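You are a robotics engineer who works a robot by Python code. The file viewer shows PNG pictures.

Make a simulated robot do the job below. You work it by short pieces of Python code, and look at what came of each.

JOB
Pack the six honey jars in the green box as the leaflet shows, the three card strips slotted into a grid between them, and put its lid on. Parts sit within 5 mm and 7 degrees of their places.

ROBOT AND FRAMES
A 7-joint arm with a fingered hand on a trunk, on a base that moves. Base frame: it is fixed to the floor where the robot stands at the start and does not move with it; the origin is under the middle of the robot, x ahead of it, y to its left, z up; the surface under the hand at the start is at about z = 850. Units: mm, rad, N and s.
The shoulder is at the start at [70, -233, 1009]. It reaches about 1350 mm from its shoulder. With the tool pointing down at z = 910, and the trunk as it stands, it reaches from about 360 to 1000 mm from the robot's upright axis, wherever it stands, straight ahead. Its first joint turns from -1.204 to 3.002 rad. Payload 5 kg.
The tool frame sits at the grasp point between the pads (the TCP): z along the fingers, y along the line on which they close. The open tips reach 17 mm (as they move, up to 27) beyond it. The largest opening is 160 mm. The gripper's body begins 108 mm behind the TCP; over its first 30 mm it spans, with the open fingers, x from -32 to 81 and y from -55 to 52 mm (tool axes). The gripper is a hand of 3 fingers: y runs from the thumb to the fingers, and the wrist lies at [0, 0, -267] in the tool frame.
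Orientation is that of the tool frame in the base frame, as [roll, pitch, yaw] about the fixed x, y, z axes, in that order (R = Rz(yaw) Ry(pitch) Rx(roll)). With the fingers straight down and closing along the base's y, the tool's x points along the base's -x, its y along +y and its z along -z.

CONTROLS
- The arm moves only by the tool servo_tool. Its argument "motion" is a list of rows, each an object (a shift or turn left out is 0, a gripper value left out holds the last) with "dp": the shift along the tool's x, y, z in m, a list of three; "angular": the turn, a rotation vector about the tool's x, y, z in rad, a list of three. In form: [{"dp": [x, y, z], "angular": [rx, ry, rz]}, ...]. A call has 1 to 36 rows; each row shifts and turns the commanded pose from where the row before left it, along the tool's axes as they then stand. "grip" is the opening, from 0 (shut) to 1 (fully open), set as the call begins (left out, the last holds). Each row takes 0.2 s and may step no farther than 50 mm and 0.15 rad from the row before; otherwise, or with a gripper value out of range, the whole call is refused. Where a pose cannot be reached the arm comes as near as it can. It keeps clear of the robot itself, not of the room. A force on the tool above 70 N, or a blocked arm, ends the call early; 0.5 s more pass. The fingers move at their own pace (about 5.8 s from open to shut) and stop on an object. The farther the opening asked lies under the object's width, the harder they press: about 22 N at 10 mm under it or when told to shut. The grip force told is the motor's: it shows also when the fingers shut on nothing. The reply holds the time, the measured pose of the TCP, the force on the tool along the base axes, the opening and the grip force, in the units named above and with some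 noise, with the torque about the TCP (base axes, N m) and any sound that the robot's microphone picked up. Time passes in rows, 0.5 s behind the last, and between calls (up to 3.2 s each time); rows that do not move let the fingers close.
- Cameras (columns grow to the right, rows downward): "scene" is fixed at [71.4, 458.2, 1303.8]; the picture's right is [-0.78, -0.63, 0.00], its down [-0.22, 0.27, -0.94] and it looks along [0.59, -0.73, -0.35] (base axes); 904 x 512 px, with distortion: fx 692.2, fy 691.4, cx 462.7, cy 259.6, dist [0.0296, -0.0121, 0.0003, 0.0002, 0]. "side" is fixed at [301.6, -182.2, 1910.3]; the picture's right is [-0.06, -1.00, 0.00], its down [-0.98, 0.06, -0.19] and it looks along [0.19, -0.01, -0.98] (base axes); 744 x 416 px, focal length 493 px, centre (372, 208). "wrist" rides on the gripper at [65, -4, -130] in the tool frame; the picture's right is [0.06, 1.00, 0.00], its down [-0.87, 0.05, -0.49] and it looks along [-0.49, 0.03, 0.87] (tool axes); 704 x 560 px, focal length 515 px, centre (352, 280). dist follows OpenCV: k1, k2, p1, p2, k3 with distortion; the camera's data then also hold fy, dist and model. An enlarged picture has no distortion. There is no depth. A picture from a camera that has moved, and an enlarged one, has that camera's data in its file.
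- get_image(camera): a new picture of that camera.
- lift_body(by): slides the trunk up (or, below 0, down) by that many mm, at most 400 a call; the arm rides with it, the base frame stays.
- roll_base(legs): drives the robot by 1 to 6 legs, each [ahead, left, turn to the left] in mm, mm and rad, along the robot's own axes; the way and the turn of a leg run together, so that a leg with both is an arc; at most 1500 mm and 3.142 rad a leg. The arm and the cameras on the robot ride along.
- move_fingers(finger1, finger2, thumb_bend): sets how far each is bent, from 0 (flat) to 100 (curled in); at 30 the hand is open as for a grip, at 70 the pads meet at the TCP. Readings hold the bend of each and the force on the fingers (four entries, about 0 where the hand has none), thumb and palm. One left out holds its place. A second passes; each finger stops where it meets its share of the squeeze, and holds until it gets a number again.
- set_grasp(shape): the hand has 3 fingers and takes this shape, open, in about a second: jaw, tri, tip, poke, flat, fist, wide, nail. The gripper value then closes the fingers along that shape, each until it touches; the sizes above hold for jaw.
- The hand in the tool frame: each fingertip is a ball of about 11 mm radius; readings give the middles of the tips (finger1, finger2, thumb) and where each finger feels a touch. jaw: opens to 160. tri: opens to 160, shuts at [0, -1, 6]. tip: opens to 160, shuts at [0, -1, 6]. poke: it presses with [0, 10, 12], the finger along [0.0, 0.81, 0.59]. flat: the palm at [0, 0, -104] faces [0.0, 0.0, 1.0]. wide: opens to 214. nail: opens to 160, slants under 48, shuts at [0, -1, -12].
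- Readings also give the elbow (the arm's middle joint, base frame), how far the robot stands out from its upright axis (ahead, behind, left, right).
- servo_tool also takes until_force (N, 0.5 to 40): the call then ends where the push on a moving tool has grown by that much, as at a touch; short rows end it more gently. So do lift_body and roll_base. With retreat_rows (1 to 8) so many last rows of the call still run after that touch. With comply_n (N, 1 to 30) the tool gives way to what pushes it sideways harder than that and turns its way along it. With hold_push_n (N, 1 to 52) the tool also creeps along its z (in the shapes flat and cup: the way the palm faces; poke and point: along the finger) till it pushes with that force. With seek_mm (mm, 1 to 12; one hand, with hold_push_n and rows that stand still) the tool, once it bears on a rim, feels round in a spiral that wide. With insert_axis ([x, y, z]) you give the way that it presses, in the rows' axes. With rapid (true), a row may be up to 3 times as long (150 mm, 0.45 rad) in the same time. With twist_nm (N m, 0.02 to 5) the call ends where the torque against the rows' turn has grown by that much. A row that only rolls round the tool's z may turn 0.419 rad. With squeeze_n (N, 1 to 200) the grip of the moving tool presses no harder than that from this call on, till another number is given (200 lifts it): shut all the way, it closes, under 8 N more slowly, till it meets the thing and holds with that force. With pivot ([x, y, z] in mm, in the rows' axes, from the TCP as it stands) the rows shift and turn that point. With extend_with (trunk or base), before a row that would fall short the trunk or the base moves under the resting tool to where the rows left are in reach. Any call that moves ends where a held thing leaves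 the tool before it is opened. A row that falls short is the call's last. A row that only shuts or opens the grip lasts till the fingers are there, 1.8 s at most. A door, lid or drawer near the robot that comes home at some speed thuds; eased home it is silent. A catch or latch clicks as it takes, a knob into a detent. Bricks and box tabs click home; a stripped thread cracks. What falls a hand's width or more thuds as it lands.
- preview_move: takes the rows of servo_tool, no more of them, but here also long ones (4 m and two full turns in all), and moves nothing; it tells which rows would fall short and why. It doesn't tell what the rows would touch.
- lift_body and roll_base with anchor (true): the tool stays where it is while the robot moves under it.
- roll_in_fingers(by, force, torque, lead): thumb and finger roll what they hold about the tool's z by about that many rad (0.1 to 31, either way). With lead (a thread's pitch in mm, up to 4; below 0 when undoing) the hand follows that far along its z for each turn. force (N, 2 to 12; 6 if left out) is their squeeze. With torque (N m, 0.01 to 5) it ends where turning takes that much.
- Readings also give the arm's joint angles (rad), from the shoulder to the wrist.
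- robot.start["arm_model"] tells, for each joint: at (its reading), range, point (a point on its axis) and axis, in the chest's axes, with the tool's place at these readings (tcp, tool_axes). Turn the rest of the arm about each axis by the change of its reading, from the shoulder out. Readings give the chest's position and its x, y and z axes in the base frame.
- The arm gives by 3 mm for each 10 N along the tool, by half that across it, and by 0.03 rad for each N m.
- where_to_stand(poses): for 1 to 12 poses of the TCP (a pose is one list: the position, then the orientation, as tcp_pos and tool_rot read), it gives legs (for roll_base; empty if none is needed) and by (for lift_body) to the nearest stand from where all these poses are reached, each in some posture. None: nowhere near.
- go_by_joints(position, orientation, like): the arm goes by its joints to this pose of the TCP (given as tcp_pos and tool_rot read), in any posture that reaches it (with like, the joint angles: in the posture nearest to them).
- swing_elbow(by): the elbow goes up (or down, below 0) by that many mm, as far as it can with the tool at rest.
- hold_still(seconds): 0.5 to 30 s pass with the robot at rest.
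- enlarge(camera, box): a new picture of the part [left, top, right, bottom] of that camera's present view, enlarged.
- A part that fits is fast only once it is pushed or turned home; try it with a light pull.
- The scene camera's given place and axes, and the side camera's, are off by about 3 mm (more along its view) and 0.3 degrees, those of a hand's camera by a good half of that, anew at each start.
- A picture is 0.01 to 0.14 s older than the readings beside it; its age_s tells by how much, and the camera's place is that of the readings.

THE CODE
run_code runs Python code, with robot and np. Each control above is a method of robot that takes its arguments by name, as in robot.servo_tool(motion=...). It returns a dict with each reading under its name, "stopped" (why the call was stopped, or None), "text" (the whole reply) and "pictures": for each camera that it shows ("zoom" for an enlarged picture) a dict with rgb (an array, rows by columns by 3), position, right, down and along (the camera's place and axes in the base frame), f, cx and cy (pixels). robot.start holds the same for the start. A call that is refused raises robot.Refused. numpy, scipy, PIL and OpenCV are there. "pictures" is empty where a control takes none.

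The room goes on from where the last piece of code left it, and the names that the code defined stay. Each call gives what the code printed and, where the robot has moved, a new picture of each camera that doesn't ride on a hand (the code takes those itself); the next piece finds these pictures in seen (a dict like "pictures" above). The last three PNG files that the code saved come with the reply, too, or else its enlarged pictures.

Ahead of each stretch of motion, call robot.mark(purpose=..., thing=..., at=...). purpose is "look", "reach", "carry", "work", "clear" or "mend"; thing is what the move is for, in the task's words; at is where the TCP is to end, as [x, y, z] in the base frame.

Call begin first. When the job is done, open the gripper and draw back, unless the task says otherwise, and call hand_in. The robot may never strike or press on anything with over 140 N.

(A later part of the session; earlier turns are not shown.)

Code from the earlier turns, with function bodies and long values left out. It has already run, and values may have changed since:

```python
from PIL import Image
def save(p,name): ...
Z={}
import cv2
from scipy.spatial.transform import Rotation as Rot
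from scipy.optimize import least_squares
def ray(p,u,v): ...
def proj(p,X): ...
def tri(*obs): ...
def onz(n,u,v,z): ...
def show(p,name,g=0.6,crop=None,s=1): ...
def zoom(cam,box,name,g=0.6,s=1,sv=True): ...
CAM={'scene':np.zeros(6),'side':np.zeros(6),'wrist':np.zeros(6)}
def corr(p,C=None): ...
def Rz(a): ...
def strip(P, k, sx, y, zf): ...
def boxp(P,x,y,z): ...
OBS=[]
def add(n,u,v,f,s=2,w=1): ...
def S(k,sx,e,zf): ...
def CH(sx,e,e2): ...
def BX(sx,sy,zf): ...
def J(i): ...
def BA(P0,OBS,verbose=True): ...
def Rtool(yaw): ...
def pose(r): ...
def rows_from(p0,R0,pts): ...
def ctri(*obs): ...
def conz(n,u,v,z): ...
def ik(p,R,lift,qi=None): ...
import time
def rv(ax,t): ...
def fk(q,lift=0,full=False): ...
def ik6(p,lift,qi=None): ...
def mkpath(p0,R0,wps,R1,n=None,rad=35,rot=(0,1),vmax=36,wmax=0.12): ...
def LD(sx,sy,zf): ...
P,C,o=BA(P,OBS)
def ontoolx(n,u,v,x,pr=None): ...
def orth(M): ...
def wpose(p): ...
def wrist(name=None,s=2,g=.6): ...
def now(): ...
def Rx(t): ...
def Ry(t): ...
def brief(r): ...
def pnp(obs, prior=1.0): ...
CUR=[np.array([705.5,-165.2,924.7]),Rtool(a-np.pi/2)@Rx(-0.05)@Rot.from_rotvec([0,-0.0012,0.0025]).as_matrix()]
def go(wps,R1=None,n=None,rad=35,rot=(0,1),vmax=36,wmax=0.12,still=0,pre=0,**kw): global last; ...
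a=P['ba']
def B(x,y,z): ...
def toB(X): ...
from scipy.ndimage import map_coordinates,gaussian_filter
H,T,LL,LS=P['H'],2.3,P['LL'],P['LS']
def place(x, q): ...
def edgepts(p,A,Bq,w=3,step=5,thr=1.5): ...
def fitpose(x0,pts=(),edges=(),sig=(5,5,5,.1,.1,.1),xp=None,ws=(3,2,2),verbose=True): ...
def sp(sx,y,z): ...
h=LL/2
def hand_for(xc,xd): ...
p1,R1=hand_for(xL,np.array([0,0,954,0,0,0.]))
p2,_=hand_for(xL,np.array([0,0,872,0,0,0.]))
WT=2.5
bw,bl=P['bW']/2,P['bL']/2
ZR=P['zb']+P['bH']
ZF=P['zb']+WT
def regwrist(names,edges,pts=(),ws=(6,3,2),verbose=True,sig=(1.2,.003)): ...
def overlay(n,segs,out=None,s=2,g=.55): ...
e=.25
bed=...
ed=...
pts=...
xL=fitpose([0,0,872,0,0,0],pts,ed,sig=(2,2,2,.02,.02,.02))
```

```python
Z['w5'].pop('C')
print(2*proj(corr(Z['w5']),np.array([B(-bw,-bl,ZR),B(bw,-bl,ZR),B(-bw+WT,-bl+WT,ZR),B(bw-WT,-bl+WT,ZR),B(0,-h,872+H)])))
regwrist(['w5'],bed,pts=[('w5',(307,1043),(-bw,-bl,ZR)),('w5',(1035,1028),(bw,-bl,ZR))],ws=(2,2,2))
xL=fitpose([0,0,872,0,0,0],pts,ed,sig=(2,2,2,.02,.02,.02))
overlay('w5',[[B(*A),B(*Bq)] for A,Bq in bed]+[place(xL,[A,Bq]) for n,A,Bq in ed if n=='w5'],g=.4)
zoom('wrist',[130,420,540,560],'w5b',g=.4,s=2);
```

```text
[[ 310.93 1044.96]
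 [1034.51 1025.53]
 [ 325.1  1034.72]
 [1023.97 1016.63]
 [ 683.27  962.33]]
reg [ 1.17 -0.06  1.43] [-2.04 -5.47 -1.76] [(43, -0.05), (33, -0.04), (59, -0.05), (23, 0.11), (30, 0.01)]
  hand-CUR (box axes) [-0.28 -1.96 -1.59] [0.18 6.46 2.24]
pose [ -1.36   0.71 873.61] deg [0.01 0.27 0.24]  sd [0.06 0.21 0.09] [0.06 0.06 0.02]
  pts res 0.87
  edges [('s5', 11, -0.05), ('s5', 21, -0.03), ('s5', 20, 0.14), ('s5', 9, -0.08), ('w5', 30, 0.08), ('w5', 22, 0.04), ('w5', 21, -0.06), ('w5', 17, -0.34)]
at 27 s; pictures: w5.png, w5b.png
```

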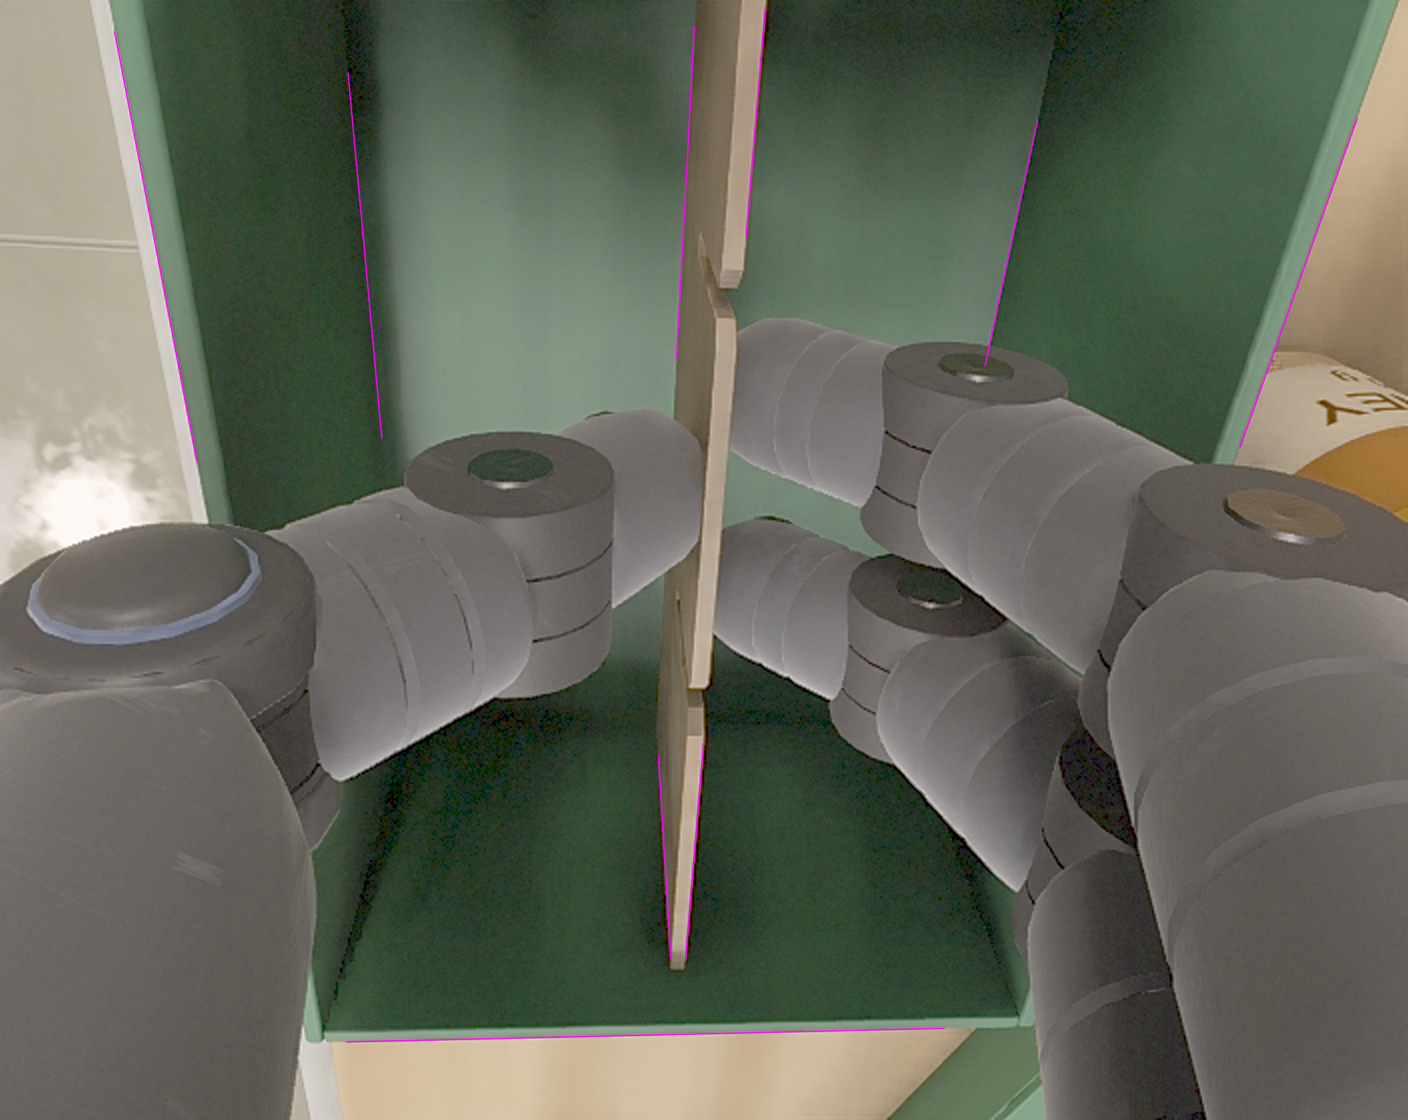

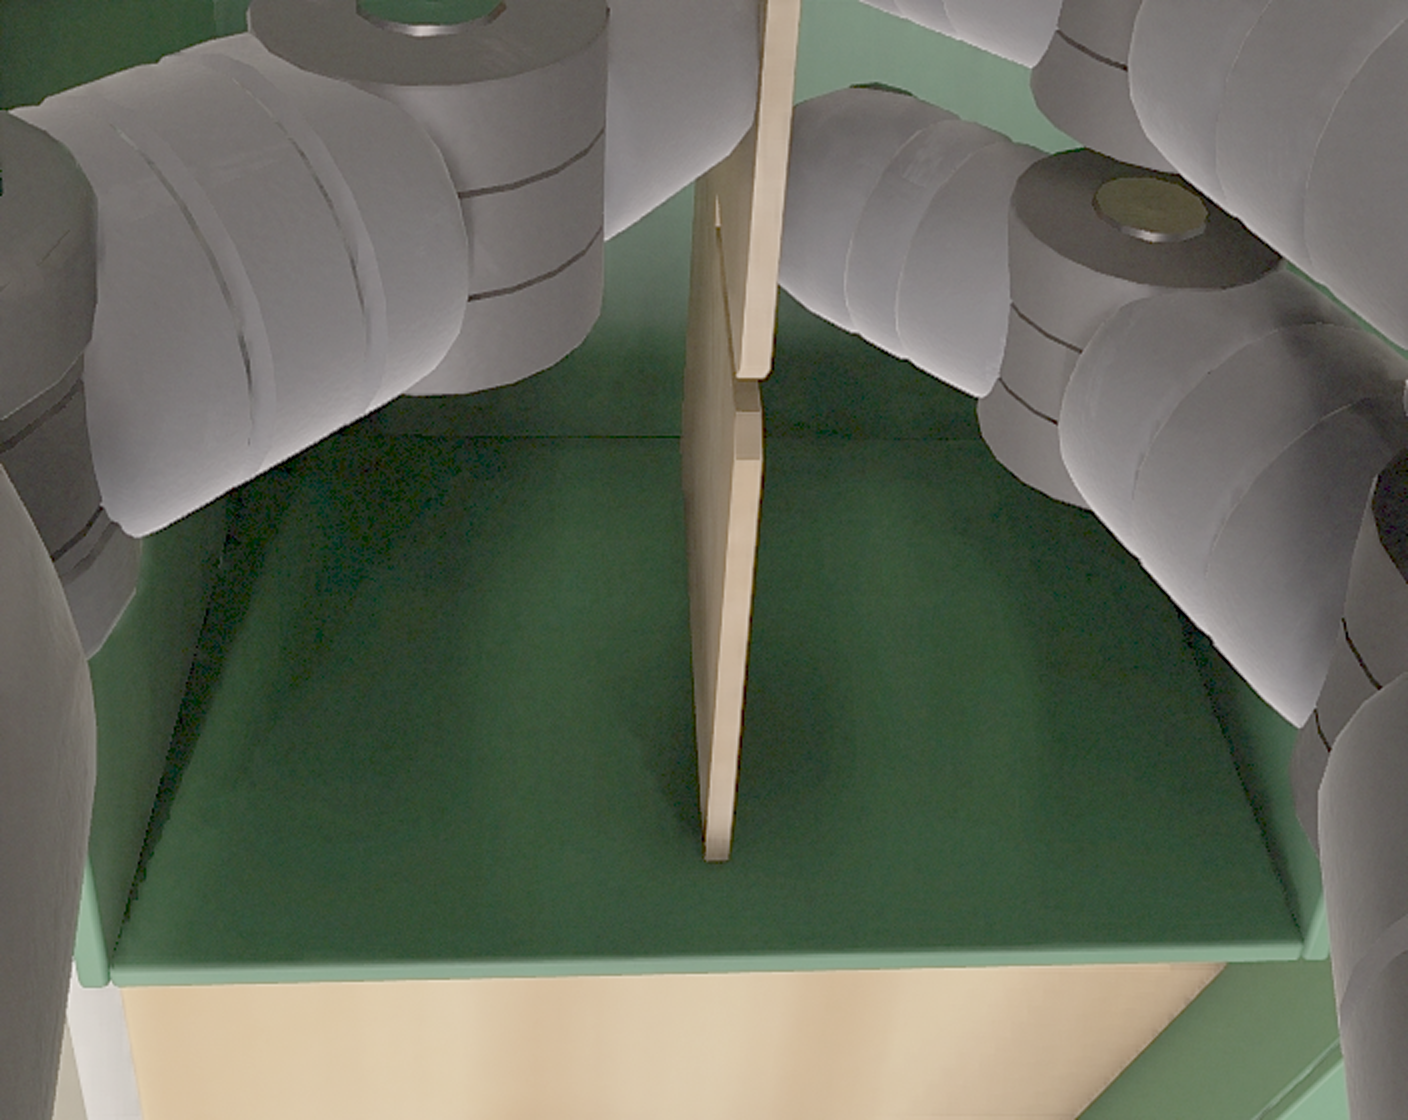

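```python
EX,EY,EZ=np.eye(3)
def box_edges(w,l,z0,z1,wt=None,m=3):
    E=[]
    for s in(-1,1):
        for z,nz in((z1,EZ),(z0,-EZ)):
            E.append(([s*w,-l+m,z],[s*w,l-m,z],s*EX,nz));E.append(([-w+m,s*l,z],[w-m,s*l,z],s*EY,nz))
        for t in(-1,1): E.append(([s*w,t*l,z0+m],[s*w,t*l,z1-m],s*EX,t*EY))
        if wt:
            E.append(([s*(w-wt),-l+2*m,z1],[s*(w-wt),l-2*m,z1],-s*EX,EZ));E.append(([-w+2*m,s*(l-wt),z1],[w-2*m,s*(l-wt),z1],-s*EY,EZ))
    return [np.array([e[k] for e in E],float) for k in range(4)]
def strip_edges(t,l,H,long=True):
    E=[]
    for s in(-1,1):
        for y0,y1 in([(-l+1,-36),(-24,24),(36,l-1)] if long else [(-l+1,0),(0,l-1)]): E.append(([s*t,y0,H],[s*t,y1,H],s*EX,EZ))
        for y0,y1 in[(-l+1,-6),(6,l-1)]: E.append(([s*t,y0,0],[s*t,y1,0],s*EX,-EZ))
        for u in(-1,1): E.append(([s*t,u*l,1],[s*t,u*l,H-1],s*EX,u*EY))
    return [np.array([e[k] for e in E],float) for k in range(4)]
def sil(E,R,t,r,cam):
    A,Bq,n1,n2=E[0]@R.T+t,E[1]@R.T+t,E[2]@R.T,E[3]@R.T
    v=cam-A;ok=(v*n1).sum(1)*(v*n2).sum(1)<0
    s=np.cross(Bq-A,v);s/=np.linalg.norm(s,axis=1)[:,None];s*=np.sign((s*(n1+n2)).sum(1))[:,None]
    d=r*(s-n1-n2)
    return A+d,Bq+d,ok
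def objE(Q,k):
    if k=='box': return box_edges(Q['bW']/2,Q['bL']/2,0,Q['bH'],Q['wt']),Rz(Q['ba']),np.array([Q['bx'],Q['by'],Q['zb']]),Q['rr']
    if k=='lid': return box_edges(Q['dW']/2,Q['dL']/2,0,Q['dH']),Rz(Q['da']),np.array([Q['dx'],Q['dy'],Q['zb']]),Q['rr']
    if k in 'LAB': return strip_edges(Q['T']/2,Q['LL' if k=='L' else 'LS']/2,Q['H'],k=='L'),Rz(Q[k+'a'])@Ry(Q[k+'t']),np.array([Q[k+'x'],Q[k+'y'],Q['zb']]),0
    x=np.array([Q[k+str(i)] for i in range(6)])
    return strip_edges(Q['T']/2,Q['LL']/2,Q['H']),Rz(Q['ba'])@Rot.from_rotvec(x[3:]).as_matrix(),np.array([Q['bx'],Q['by'],0])+Rz(Q['ba'])@x[:3],0
Q0=dict(P);Q0.update(wt=2.7,rr=.7)
for i in range(6):
    Q0['h4_%d'%i]=[-.69,-.79,962.24,.006,.032,-.0035][i];Q0['h5_%d'%i]=xL[i]
    for g in'0125': Q0['w%s_%d'%(g,i)]=0.
    Q0['w2_%d'%i]=[-.39,2.12,-.45,-.00055,-.00073,0][i];Q0['w5_%d'%i]=(Z['w5']['C']['wrist']-CAM['wrist'])[i]
    for c in CAM: Q0[c+str(i)]=CAM[c][i]
def camC(Q,n):
    c=Z[n]['cam'];v=np.array([Q[c+str(i)] for i in range(6)])
    if c=='wrist': v=v+[Q['w%s_%d'%(n[1],i)] for i in range(6)]
    return {c:v}
def HP(k,sx,e,zf,ch=None):
    def f(Q):
        _,R,t,_=objE(Q,k);y=e*Q['LL']/2 if ch is None else e*Q['pitch']/2+ch*Q['ch']/2
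        return t+R@np.array([sx*Q['T']/2,y,zf*Q['H']])
    return f
OB2=list(OBS)
def add2(n,uv,f,w=1): OB2.append((n,uv[0]/2,uv[1]/2,f,w))
for uv,f in [((241,18),S('B',-1,1,1)),((266,18),S('B',1,1,1)),((357,836),S('B',-1,-1,1)),((372,836),S('B',1,-1,1)),((397,4),S('B',1,1,0)),((709,265),CH(-1,1,1)),((730,266),CH(1,1,1)),((704,345),CH(-1,1,-1)),((724,346),CH(1,1,-1)),((680,731),CH(-1,-1,-1)),((696,732),CH(1,-1,-1)),((665,964),S('L',-1,-1,1)),((679,965),S('L',1,-1,1))]: add2('w2',uv,f)
for n,uv,f in [('w5b',(705,860),HP('h5_',-1,-1,1)),('w5b',(729,860),HP('h5_',1,-1,1)),('w5b',(735,458),HP('h5_',-1,-1,1,-1)),('w5',(721,269),HP('h5_',-1,1,1,1)),('w5',(716,349),HP('h5_',-1,1,1,-1)),('s5',(1160,180),HP('h5_',1,-1,1)),('s5',(1181,183),HP('h5_',-1,-1,1)),('s5',(848,625),HP('h5_',1,1,1,1)),('s5',(870,628),HP('h5_',-1,1,1,1)),('s5',(1011,393),HP('h5_',1,-1,1,1)),('t4a',(609,508),HP('h4_',-1,1,0)),('s_h4',(769,391),HP('h4_',1,1,1)),('s_h4',(771,746),HP('h4_',-1,1,0)),('s_h4',(1046,108),HP('h4_',-1,-1,1)),
   ('t_lid',(335,59),LD(1,1,1)),('t_lid',(1249,164),LD(1,-1,1)),('t_lid',(1211,766),LD(-1,-1,1)),('t_lid',(257,697),LD(-1,1,0))]: add2(n,uv,f)
USE=[('t_box6','box'),('s_box6','box'),('s_box','box'),('t4a','box'),('w5','box'),('w5b','box'),('t_lid','lid'),('w0_lid','lid'),('s_lid','lid')]+[(n,k) for n in['w0_strips','s_strips6','t_strips6'] for k in'LAB']+[(n,k) for n in['w1a','w1b','w2'] for k in'LB']+[('s4a','h4_'),('s4b','h4_'),('t4a','h4_'),('s5','h5_'),('w5','h5_'),('w5b','h5_')]
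def measure(n,C,E,R,t,r,w,thr=5):
    Z[n]['C']=C;c=corr(Z[n],C);A,Bq,ok=sil(E,R,t,r,c['position']);I=[];Tt=[];U=[];Nn=[];Wt=[]
    for i in np.where(ok)[0]:
        if min((A[i]-c['position'])@c['along'],(Bq[i]-c['position'])@c['along'])<10: continue
        o=edgepts(Z[n],A[i],Bq[i],w,thr=thr)
        if len(o)<5: continue
        tt=np.array([k[0] for k in o]);u=np.array([k[1] for k in o]);nn=np.array([k[2] for k in o])
        d=((proj(c,A[i]+tt[:,None]*(Bq[i]-A[i]))-u)*nn).sum(1)
        best=None
        for sl in np.linspace(-2,2,17):
            dd=d-sl*tt;M=np.abs(dd[:,None]-dd[None])<.3;j=M.sum(1).argmax()
            if best is None or M[j].sum()>best.sum(): best=M[j]
        if best.sum()<6: continue
        k=best.sum();I+=[i]*k;Tt+=list(tt[best]);U+=list(u[best]);Nn+=list(nn[best]);Wt+=[1/(.25*np.sqrt(k/2.5))]*k
    return np.array(I,int),np.array(Tt),np.array(U).reshape(-1,2),np.array(Nn).reshape(-1,2),np.array(Wt)
def eres(c,ob,m):
    A,Bq,_=sil(*ob,c['position']);I,tt,U,Nn,W=m
    return ((proj(c,A[I]+tt[:,None]*(Bq[I]-A[I]))-U)*Nn).sum(1)*W
keys=list(Q0);xq=np.array([Q0[k] for k in keys]);t0=time.time()
for it in range(2):
    Q=dict(zip(keys,xq));MS=[measure(n,camC(Q,n),*objE(Q,k),2) for n,k in USE]
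    def res(x):
        Q=dict(zip(keys,x));cc={n:corr(Z[n],camC(Q,n)) for n in set([u[0] for u in USE]+[o[0] for o in OB2])};ob={k:objE(Q,k) for k in set(u[1] for u in USE)}
        r=[eres(cc[n],ob[k],m) for (n,k),m in zip(USE,MS)]+[w*(proj(cc[n],f(Q))-[u,v])/.8 for n,u,v,f,w in OB2]
        s=np.array([2,2,4,.004,.004,.004]);g=lambda k:np.array([Q[k+str(i)] for i in range(6)])
        r+=[g('scene')/s,g('side')/s,g('wrist')/(.6*s)]+[g('w%s_'%k)/[.9,.9,.9,.002,.002,.002] for k in'0125']+[np.array([Q['Lt'],Q['At'],Q['Bt']])/.0005,[(Q['rr']-.7)/.3]]
        return np.concatenate(r)
    o=least_squares(res,xq,x_scale='jac',loss='soft_l1',f_scale=1.5,max_nfev=8);xq=o.x
    print(time.time()-t0,o.cost,len(o.fun))
Q=dict(zip(keys,xq));sd=np.sqrt(np.diag(np.linalg.pinv(o.jac.T@o.jac)))
print(', '.join('%s %.4g(%.2g)'%(k,Q[k],s) if abs(Q[k])<10 else '%s %.2f(%.2g)'%(k,Q[k],s) for k,s in zip(keys,sd)))
for (n,k),m in zip(USE,MS):
    r=eres(corr(Z[n],camC(Q,n)),objE(Q,k),m)/m[4];print(n,k,[(int(i),int((m[0]==i).sum()),round(float(r[m[0]==i].mean()),2)) for i in np.unique(m[0])])
```

```text
4.724717140197754 140.41261482344603 4713
7.7670183181762695 145.92170987546143 4742
zb 864.27(1.6), bx 442.63(0.9), by -230.77(0.77), ba 0.2441(0.0016), bW 123.07(0.33), bL 183.18(0.49), bH 84.03(0.24), H 66.05(0.18), T 2.456(0.017), LL 175.12(0.46), LS 114.97(0.31), pitch 60.01(0.17), ch 9.763(0.069), Lx 705.00(0.75), Ly -165.46(0.82), La 0.2439(0.0016), Lt -8.255e-05(0.00038), Bx 656.42(0.73), By -177.47(0.8), Ba 0.2439(0.0016), Bt -0.0005748(0.0004), Ax 607.82(0.74), Ay -189.57(0.78), Aa 0.244(0.0016), At -0.0001189(0.00038), jH 72.25(0.32), j1x 435.32(0.98), j1y 31.55(1.1), j2x 416.04(0.98), j2y -67.23(0.96), j3x 613.84(0.87), j3y 46.22(1.1), j4x 604.81(0.83), j4y -55.56(0.96), dx 650.65(0.89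), dy -455.84(0.99), da -0.1834(0.0016), dW 132.05(0.36), dL 192.18(0.51), dH 29.00(0.12), wt 2.842(0.055), rr 0.5419(0.11), h4_0 -0.6898(0.03), h5_0 -1.094(0.048), w0_0 -0.09648(0.8), w1_0 0.05994(0.6), w2_0 -0.454(0.59), w5_0 0.3262(0.68), scene0 0.05499(1.4), side0 -0.7719(0.99), wrist0 -0.2691(0.68), h4_1 -0.94(0.077), h5_1 -0.2738(0.18), w0_1 0.3327(0.76), w1_1 -0.7594(0.66), w2_1 1.386(0.69), w5_1 -0.5364(0.65), scene1 -1.262(1.4), side1 0.2329(0.92), wrist1 0.2324(0.84), h4_2 961.40(1.6), h5_2 871.83(1.6), w0_2 -0.4744(0.67), w1_2 0.1142(0.5), w2_2 -0.007495(0.52), w5_2 0.5856(0.51), scene2 -6.414(2.6), side2 4.978(2.8), wrist2 1.511(1.5), h4_3 0.005347(0.00049), h5_3 0.001708(0.001), w0_3 0.002276(0.0013), w1_3 -0.0007425(0.0013), w2_3 -0.0009538(0.0015), w5_3 -0.001415(0.0014), scene3 0.003665(0.00024), side3 -0.004149(0.0005), wrist3 -0.001756(0.0012), h4_4 0.02618(0.00058), h5_4 0.0005489(0.00063), w0_4 0.0005938(0.0011), w1_4 0.001018(0.001), w2_4 -3.346e-05(0.0011), w5_4 -0.001832(0.0011), scene4 0.00397(0.0015), side4 -0.000241(0.00068), wrist4 -7.286e-05(0.0012), h4_5 -0.003886(0.00035), h5_5 0.005305(0.00049), w0_5 0.0001049(0.001), w1_5 -0.000468(0.001), w2_5 -2.219e-05(0.0011), w5_5 -0.001573(0.0011), scene5 -0.0005972(0.00058), side5 0.0008659(0.0015), wrist5 -0.003622(0.0016)
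t_box6 box [(1, 51, -0.02), (2, 59, 0.08), (4, 6, 0.15), (6, 74, 0.13), (8, 77, -0.38), (9, 37, -0.19)]
s_box6 box [(1, 79, -0.06), (4, 61, 0.02), (6, 78, -0.27), (8, 68, 0.26), (13, 26, 0.03), (15, 80, 0.08)]
s_box box [(1, 17, -0.17), (2, 29, 0.04), (4, 31, -0.05), (6, 39, -0.02), (8, 39, 0.19), (11, 20, -0.03), (13, 22, -0.1), (15, 58, -0.13)]
t4a box [(2, 13, 0.07), (6, 22, 0.35), (8, 19, -0.28), (9, 53, 0.18)]
w5 box [(0, 27, -0.04), (1, 68, 0.07), (8, 23, -0.09)]
w5b box [(1, 80, -0.02)]
t_lid lid [(1, 56, -0.02), (2, 80, -0.02), (6, 80, -0.14), (9, 56, 0.19)]
w0_lid lid [(1, 75, -0.04), (2, 65, 0.06), (6, 80, -0.16), (9, 66, 0.1)]
s_lid lid [(1, 40, 0.06), (2, 19, 0.08), (4, 10, 0.04), (6, 48, 0.03), (9, 22, -0.11), (11, 10, -0.32)]
w0_strips L [(3, 33, -0.08), (4, 33, -0.12), (6, 7, 0.04), (7, 17, 0.35), (8, 33, -0.03), (9, 19, 0.03), (12, 11, 0.05)]
w0_strips A [(2, 19, 0.07), (3, 22, 0.02), (5, 15, 0.0), (6, 44, -0.05), (7, 45, 0.02)]
w0_strips B [(2, 18, -0.02), (3, 20, 0.01), (5, 10, -0.07), (6, 41, -0.1), (7, 42, -0.01)]
s_strips6 L [(5, 31, 0.23), (7, 24, 0.01), (8, 25, -0.08), (9, 30, -0.02), (13, 42, 0.11)]
s_strips6 A [(2, 16, 0.1), (4, 29, 0.13), (6, 13, -0.16), (7, 21, 0.13), (11, 28, 0.07)]
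s_strips6 B [(2, 13, 0.07), (3, 9, 0.08), (4, 36, 0.09), (6, 22, -0.12), (7, 31, 0.04), (11, 17, -0.11)]
t_strips6 L [(3, 27, 0.0), (4, 33, -0.08), (6, 13, 0.19), (7, 11, 0.19), (8, 27, -0.0), (9, 29, 0.03)]
t_strips6 A [(2, 14, -0.08), (3, 16, -0.08), (4, 11, -0.16), (6, 32, 0.15), (7, 32, 0.01)]
t_strips6 B [(2, 16, -0.03), (3, 16, 0.01), (4, 8, -0.11), (6, 31, 0.11), (7, 32, 0.01)]
w1a L [(3, 20, 0.02), (4, 47, 0.05), (8, 38, 0.04), (9, 41, 0.02)]
w1a B [(0, 6, 0.02), (1, 75, 0.04), (5, 11, -0.06), (8, 11, -0.14), (9, 7, -0.11)]
w1b L [(3, 44, 0.1), (5, 40, -0.16), (7, 27, -0.2), (8, 30, -0.05)]
w1b B []
w2 L [(3, 21, -0.07), (4, 15, 0.01), (5, 22, -0.07), (7, 20, -0.26), (8, 31, -0.02), (9, 28, -0.03)]
w2 B [(0, 12, 0.04), (1, 35, 0.02), (10, 15, -0.13)]
s4a h4_ [(3, 30, -0.11), (4, 40, -0.01), (5, 17, 0.03), (9, 23, -0.07), (13, 64, 0.02)]
s4b h4_ [(3, 30, 0.03), (4, 7, 0.19), (5, 18, -0.08), (7, 18, -0.04), (8, 19, 0.05), (9, 23, -0.0), (13, 38, -0.04)]
t4a h4_ [(4, 19, -0.08), (6, 6, 0.04)]
s5 h5_ [(3, 14, -0.01), (5, 11, 0.01), (7, 20, -0.02), (8, 22, 0.01), (9, 18, -0.04)]
w5 h5_ [(3, 17, -0.07), (4, 31, 0.02), (5, 19, -0.03), (7, 22, -0.17), (8, 31, 0.03), (9, 28, -0.05)]
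w5b h5_ [(3, 24, 0.06), (5, 23, -0.11), (7, 38, -0.07), (8, 37, 0.1)]
at 27 s; pictures: none, as the robot has not moved
```

```python
P.update({k:Q[k] for k in P});
for c in CAM: CAM[c]=np.array([Q[c+str(i)] for i in range(6)])
for n in Z:
    if 'C' in Z[n]: Z[n]['C']=camC(Q,n)
a=P['ba'];H,T,LL,LS=66.,2.47,175.05,115.;h=LL/2;WT=3.;bw,bl=P['bW']/2,P['bL']/2;ZB=P['zb'];ZR=ZB+84;ZF=ZB+3
xL=np.array([Q['h5_%d'%i] for i in range(6)])
BOXE=box_edges(bw,bl,0,84,Q['wt']);LE=strip_edges(T/2,h,H);SE=strip_edges(T/2,LS/2,H,False)
def ob_of(E,x,r=0): return E,Rz(a)@Rot.from_rotvec(x[3:6]).as_matrix(),B(*x[:3]),r
XB=np.array([0,0,ZB,0,0,0.])
def joint(objs,use,pts=(),ws=(3,2,2),wsig=(1.,.002),verbose=True):
    # objs: name->(E,x0,sig or None,r); use: [(image,obj)]; all wrist images share one pose error
    free=[k for k in objs if objs[k][2] is not None];x=np.r_[np.zeros(6),np.concatenate([objs[k][1] for k in free]+[[]])];xp=x.copy()
    sig=np.r_[[wsig[0]]*3,[wsig[1]]*3,np.concatenate([objs[k][2] for k in free]+[[]])]
    def X(x,k): return x[6+6*free.index(k):12+6*free.index(k)] if k in free else np.array(objs[k][1],float)
    def CC(x): C=dict(CAM);C['wrist']=CAM['wrist']+x[:6];return C
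    MS=[]
    def res(x):
        C=CC(x);cc={n:corr(Z[n],C) for n in set([u[0] for u in use]+[p[0] for p in pts])}
        r=[eres(cc[n],ob_of(objs[k][0],X(x,k),objs[k][3]),m) for (n,k),m in zip(use,MS)]
        r+=[(proj(cc[n],place(X(x,k),q)[0])-np.array(uv)/2)/.8 for n,uv,k,q in pts]
        return np.concatenate(r+[(x-xp)/sig])
    if pts: x=least_squares(res,x,x_scale='jac').x
    for w in ws:
        MS=[measure(n,CC(x),*ob_of(objs[k][0],X(x,k),objs[k][3]),w) for n,k in use]
        o=least_squares(res,x,x_scale='jac',loss='cauchy',f_scale=2);x=o.x
    o=least_squares(res,x,x_scale='jac',loss='cauchy',f_scale=2);x=o.x
    sd=np.sqrt(np.diag(np.linalg.pinv(o.jac.T@o.jac)))
    for n in set([u[0] for u in use]+[p[0] for p in pts]): Z[n]['C']=CC(x)
    if verbose:
        print('wrist err',x[:3],1000*x[3:6])
        for k in free: print(k,X(x,k)[:3],'deg',np.degrees(X(x,k)[3:]),'sd',X(sd,k)[:3],np.degrees(X(sd,k)[3:]))
        for (n,k),m in zip(use,MS):
            r=eres(corr(Z[n],CC(x)),ob_of(objs[k][0],X(x,k),objs[k][3]),m)/m[4];print('  ',n,k,[(int((m[0]==i).sum()),round(float(r[m[0]==i].mean()),2)) for i in np.unique(m[0])])
        if pts: print('   pts',[round(float(np.linalg.norm(proj(corr(Z[n],CC(x)),place(X(x,k),q)[0])-np.array(uv)/2)),1) for n,uv,k,q in pts])
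    return {k:X(x,k) for k in objs}
BOX=(BOXE,XB,None,.55);SG=np.array([1.5,1.5,1.5,.02,.02,.02])
p1,R1=hand_for(xL,np.array([0,0,ZF+2.5,0,0,0.]))
go([p1,p1-[0,0,3.0]],R1,rad=1,rot=(0,.45),vmax=1.0,until_force=2,still=2)
wrist('w6'); zoom('scene',[500,280,650,365],'s6',s=2); zoom('wrist',[130,420,540,560],'w6b',sv=False)
X6=joint({'box':BOX,'L':(LE,[0,0,ZF,0,0,0],SG,0)},[('w6','box'),('w6b','box'),('w6','L'),('w6b','L'),('s6','L')],ws=(4,2,2))
```

```text
9 rows
{'stopped': "stopped in row 8: the force on the tool changed by as much as was asked; the commanded pose now lies on the row's line, as far along as the tool got", 't': 29.1, 'tcp_pos': [441.4, -230.6, 926.7], 'tool_rot': [3.059, 0.004, 1.815], 'ft_force': [-0.2, -0.6, 0.0], 'moment': [0.02, -0.01, -0.02], 'width': 0.2, 'finger_force': 9.7, 'bend': [70.0, 70.0, 70.0], 'finger forces': [4.5, 4.5, 0.0, 0.0, 8.9, 0.0], 'fingertips': [[15.1, 9.7, 6.4], [-13.7, 10.1, 6.1], [0.5, -9.6, 3.9]], 'touch': [[15.0, 1.1, 4.8], [-15.2, 0.2, 5.2], [0.1, -0.8, 4.2]], 'joint angles': [-0.037, 1.997, -0.073, 2.286, -1.152, 0.175, 2.407], 'stopped in row 8': "the force on the tool changed by as much as was asked; the commanded pose now lies on the row's line, as far along as the tool got"}
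  read-tgt [-1.15 -1.47  0.01] [-0.08  3.92 -2.32]  cam-tgt [-1.11  0.05  0.26] [-1.66  4.   -4.29]
STOPPED stopped in row 8: the force on the tool changed by as much as was asked; the commanded pose now lies on the row's line, as far along as the tool got [ 441.41 -228.35  928.34]
wrist err [-0.41  1.17  0.68] [-0.4  -0.1  -0.53]
L [ -0.5   -0.47 868.24] deg [ 0.04 -0.2   0.06] sd [0.05 0.46 0.11] [0.14 0.03 0.06]
   w6 box [(24, 0.0), (69, 0.06), (21, -0.02)]
   w6b box [(79, -0.02)]
   w6 L [(17, -0.03), (29, 0.05), (19, 0.03), (22, -0.17), (32, 0.03), (28, -0.11)]
   w6b L [(26, 0.07), (23, -0.04), (38, -0.04), (36, 0.09)]
   s6 L [(6, -0.01), (12, 0.04), (21, -0.02), (22, 0.06), (15, -0.02)]
at 29 s; pictures: scene, side, w6.png, s6.png
```

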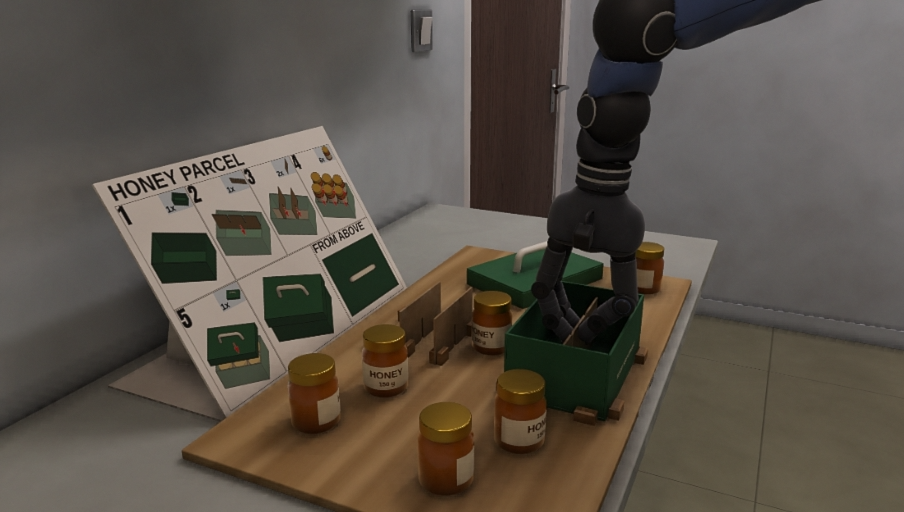

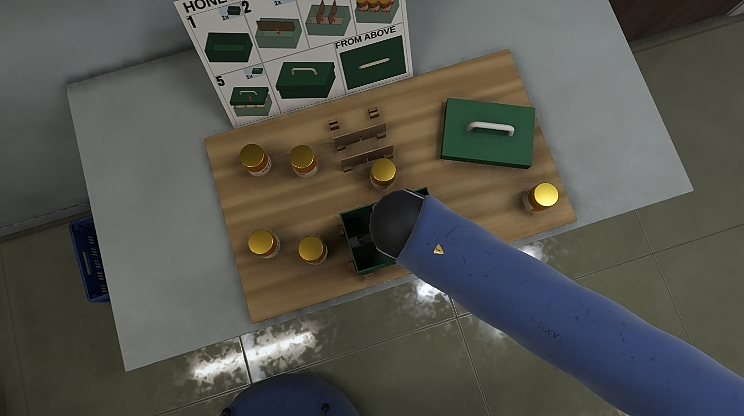

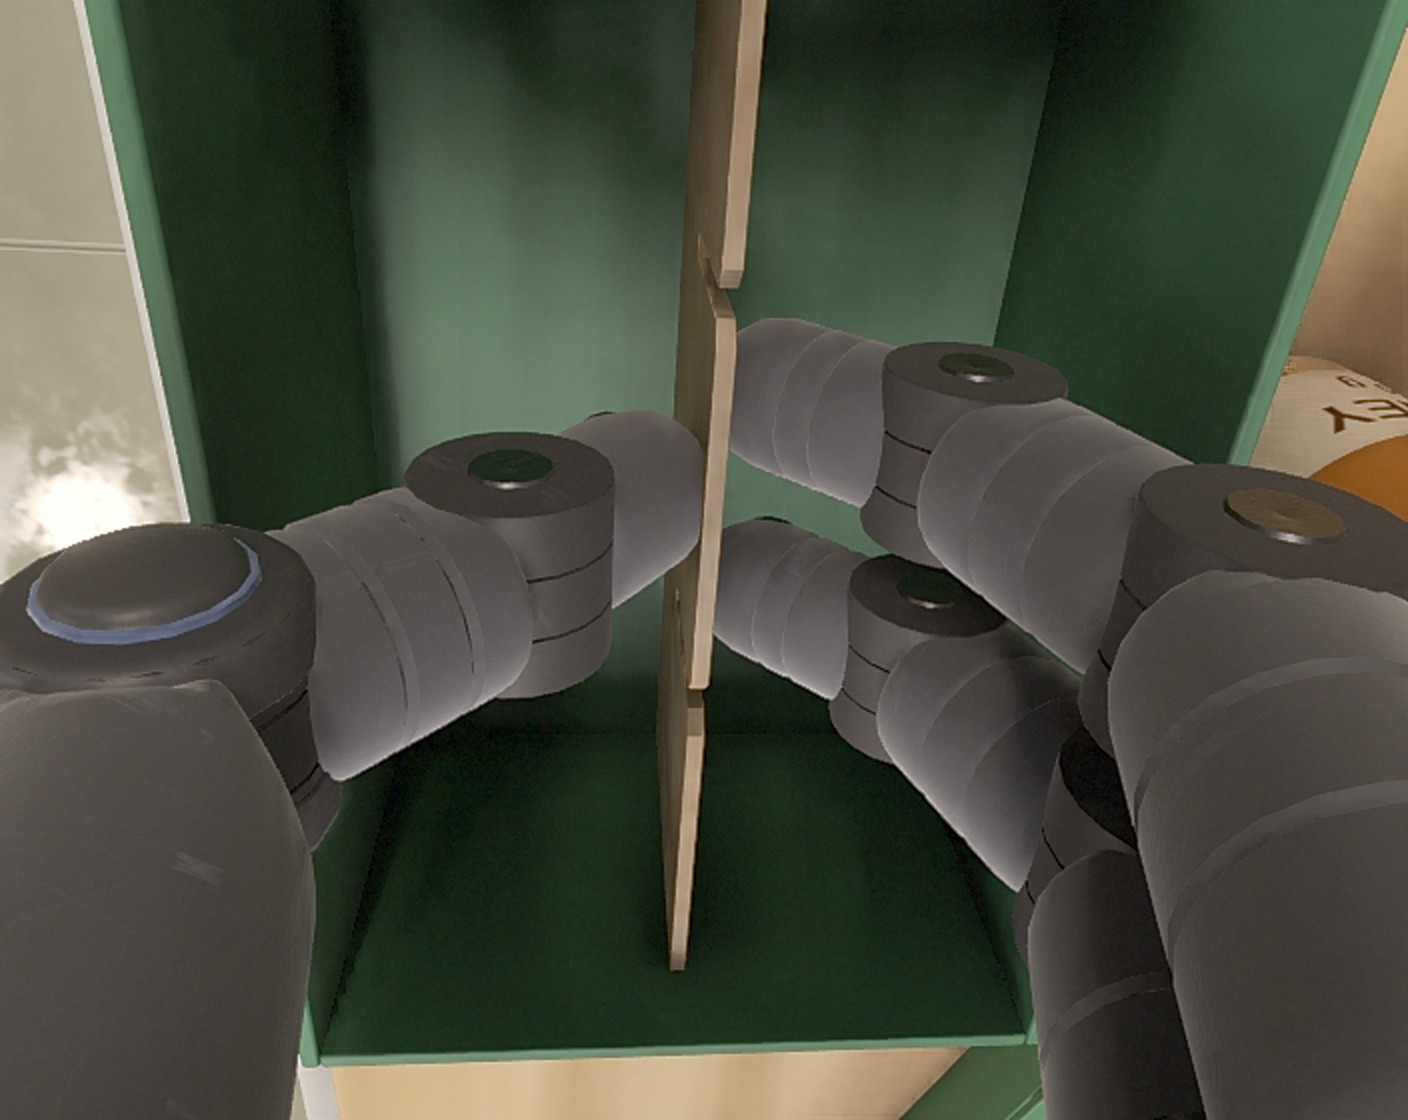

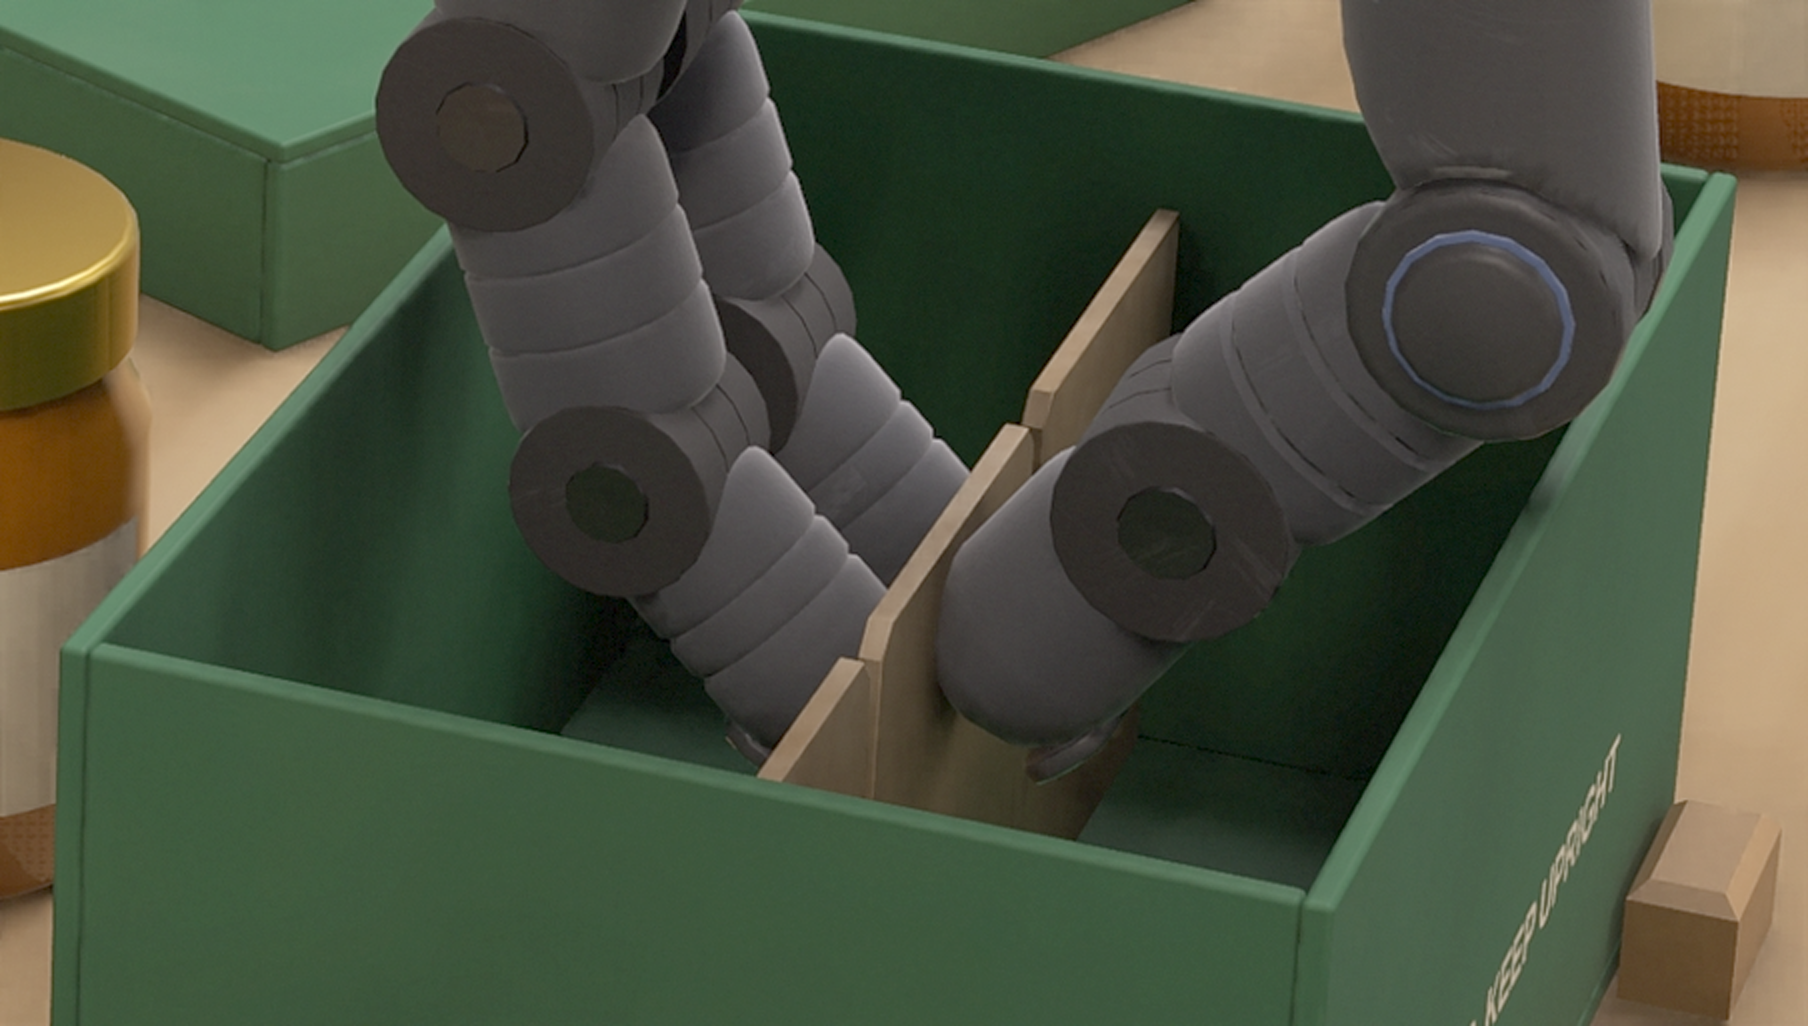

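```python
def handfrom(n):
    return wpose(corr(Z[n],{'wrist':Z[n]['C']['wrist']-CAM['wrist']}))
CUR[:]=handfrom('w6');print(CUR[0])
p1,R1=hand_for(X6['L'],np.array([-.3,-.3,ZF-.2,0,.002,0.]))
go([p1],R1,n=2,still=3)
def look3(k,box=[500,280,650,365]):
    wrist('w%s'%k); zoom('scene',box,'s%s'%k,s=2); zoom('wrist',[130,420,540,560],'w%sb'%k,sv=False)
wrist('w7');zoom('scene',[500,280,650,365],'s7',sv=False); zoom('wrist',[130,420,540,560],'w7b',sv=False)
import os;os.remove('w7.png')
X7=joint({'box':BOX,'L':(LE,[-.3,-.3,ZF,0,0,0],SG,0)},[('w7','box'),('w7b','box'),('w7','L'),('w7b','L'),('s7','L')],ws=(4,2,2))
```

```text
[ 441.46 -230.54  926.93]
5 rows
{'stopped': None, 't': 30.1, 'tcp_pos': [441.2, -229.7, 926.6], 'tool_rot': [3.059, 0.004, 1.815], 'ft_force': [-0.3, -0.4, 4.4], 'mean force': [-0.08, -0.4, 4.08], 'moment': [0.03, 0.01, 0.0], 'width': 0.2, 'finger_force': 9.7, 'bend': [70.0, 70.0, 71.0], 'finger forces': [4.1, 4.9, 0.1, 0.1, 9.3, 0.0], 'fingertips': [[15.1, 9.7, 6.4], [-13.7, 10.1, 6.1], [0.5, -9.6, 3.9]], 'touch': [[14.7, 1.0, 5.6], [-15.1, 1.0, 5.2], [0.3, -0.9, 4.8]], 'joint angles': [-0.042, 1.997, -0.07, 2.285, -1.15, 0.173, 2.407]}
  read-tgt [-0.72  0.5   0.84] [-4.31  1.15  1.5 ]  cam-tgt [-0.37  1.36  2.28] [-6.53 -0.18 -0.29]
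wrist err [-0.09 -0.13  1.54] [-0.8  -0.14 -1.41]
L [ -0.5    0.26 868.24] deg [0.05 0.43 0.07] sd [0.05 0.48 0.11] [0.14 0.03 0.06]
   w7 box [(25, -0.06), (69, 0.06), (20, -0.04)]
   w7b box [(79, -0.02)]
   w7 L [(15, 0.01), (30, -0.02), (20, -0.04), (22, -0.19), (31, 0.04), (29, -0.06)]
   w7b L [(27, 0.02), (27, -0.1), (38, -0.07), (38, 0.1)]
   s7 L [(6, 0.0), (14, 0.06), (21, -0.01), (22, 0.07), (14, -0.05)]
at 30 s; pictures: scene, side, 087_zoom.png, 088_zoom.png
```

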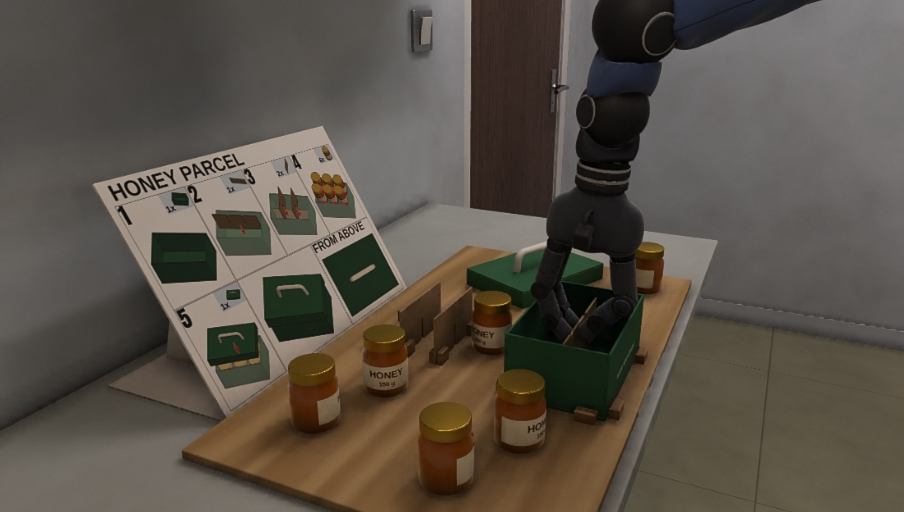

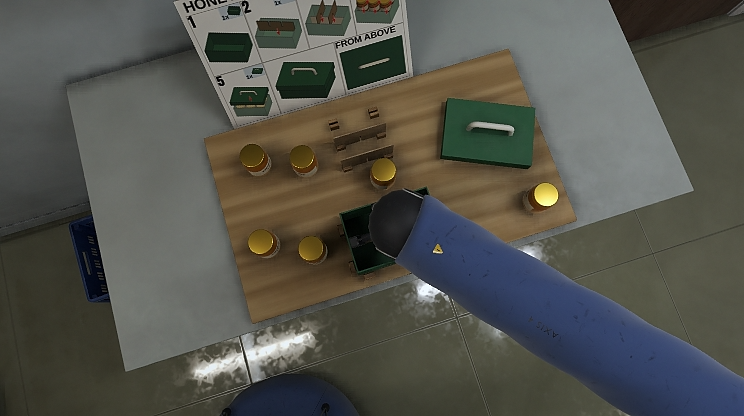

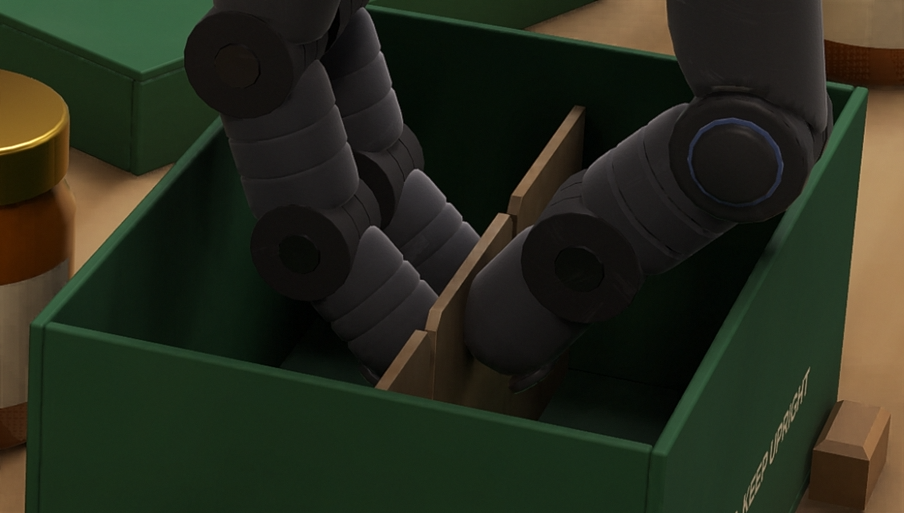

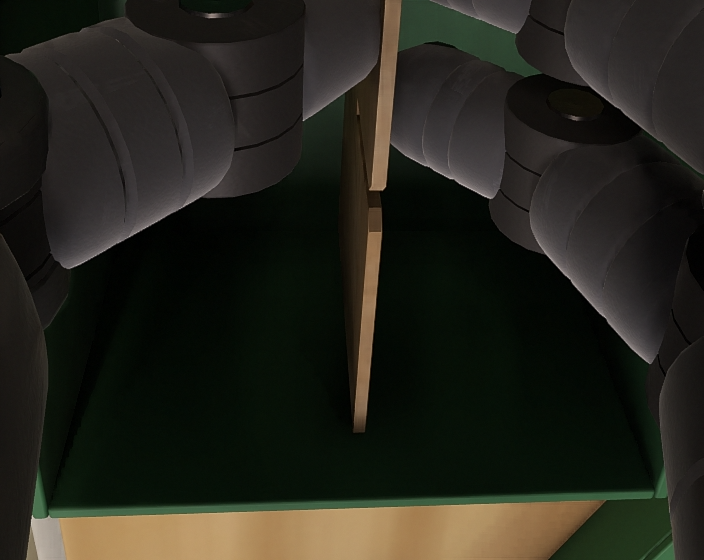

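```python
ZF=868.25
robot.mark(purpose='clear',thing='long card strip',at=(CUR[0]+[0,0,60]).tolist())
last=robot.servo_tool(motion=[{}]*3,grip=14/160);brief(last)
look3(8)
X8=joint({'box':BOX,'L':(LE,[-.5,0,ZF,0,0,0],SG,0)},[('w8','box'),('w8b','box'),('w8','L'),('w8b','L'),('s8','L')],ws=(4,2,2))
```

```text
{'stopped': None, 't': 32.1, 'tcp_pos': [441.3, -229.8, 926.5], 'tool_rot': [3.059, 0.004, 1.815], 'ft_force': [0.7, 0.6, 0.0], 'mean force': [0.16, -0.1, 0.48], 'moment': [0.04, 0.01, -0.02], 'width': 14.3, 'finger_force': 0.1, 'bend': [67.0, 67.0, 66.0], 'finger forces': [0.1, 0.0, 0.0, 0.1, 0.1, 0.0], 'fingertips': [[14.3, 16.7, 5.5], [-14.8, 16.9, 5.7], [0.2, -18.9, 5.3]], 'joint angles': [-0.042, 1.997, -0.07, 2.286, -1.152, 0.173, 2.409]}
wrist err [-0.08 -0.02  1.61] [-0.14 -0.43 -1.45]
L [  0.22   0.2  868.31] deg [ 0.02  0.04 -0.31] sd [0.04 0.22 0.08] [0.08 0.03 0.03]
   w8 box [(36, -0.07), (70, 0.05), (29, 0.0)]
   w8b box [(13, 0.03), (80, -0.01), (8, -0.02)]
   w8 L [(31, 0.0), (35, -0.05), (20, -0.02), (22, -0.17), (31, 0.02), (28, -0.01)]
   w8b L [(43, 0.01), (28, -0.11), (38, -0.05), (37, 0.07)]
   s8 L [(6, 0.01), (20, 0.05), (21, 0.04), (22, -0.02), (15, -0.0)]
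at 32 s; pictures: scene, side, w8.png, s8.png
```

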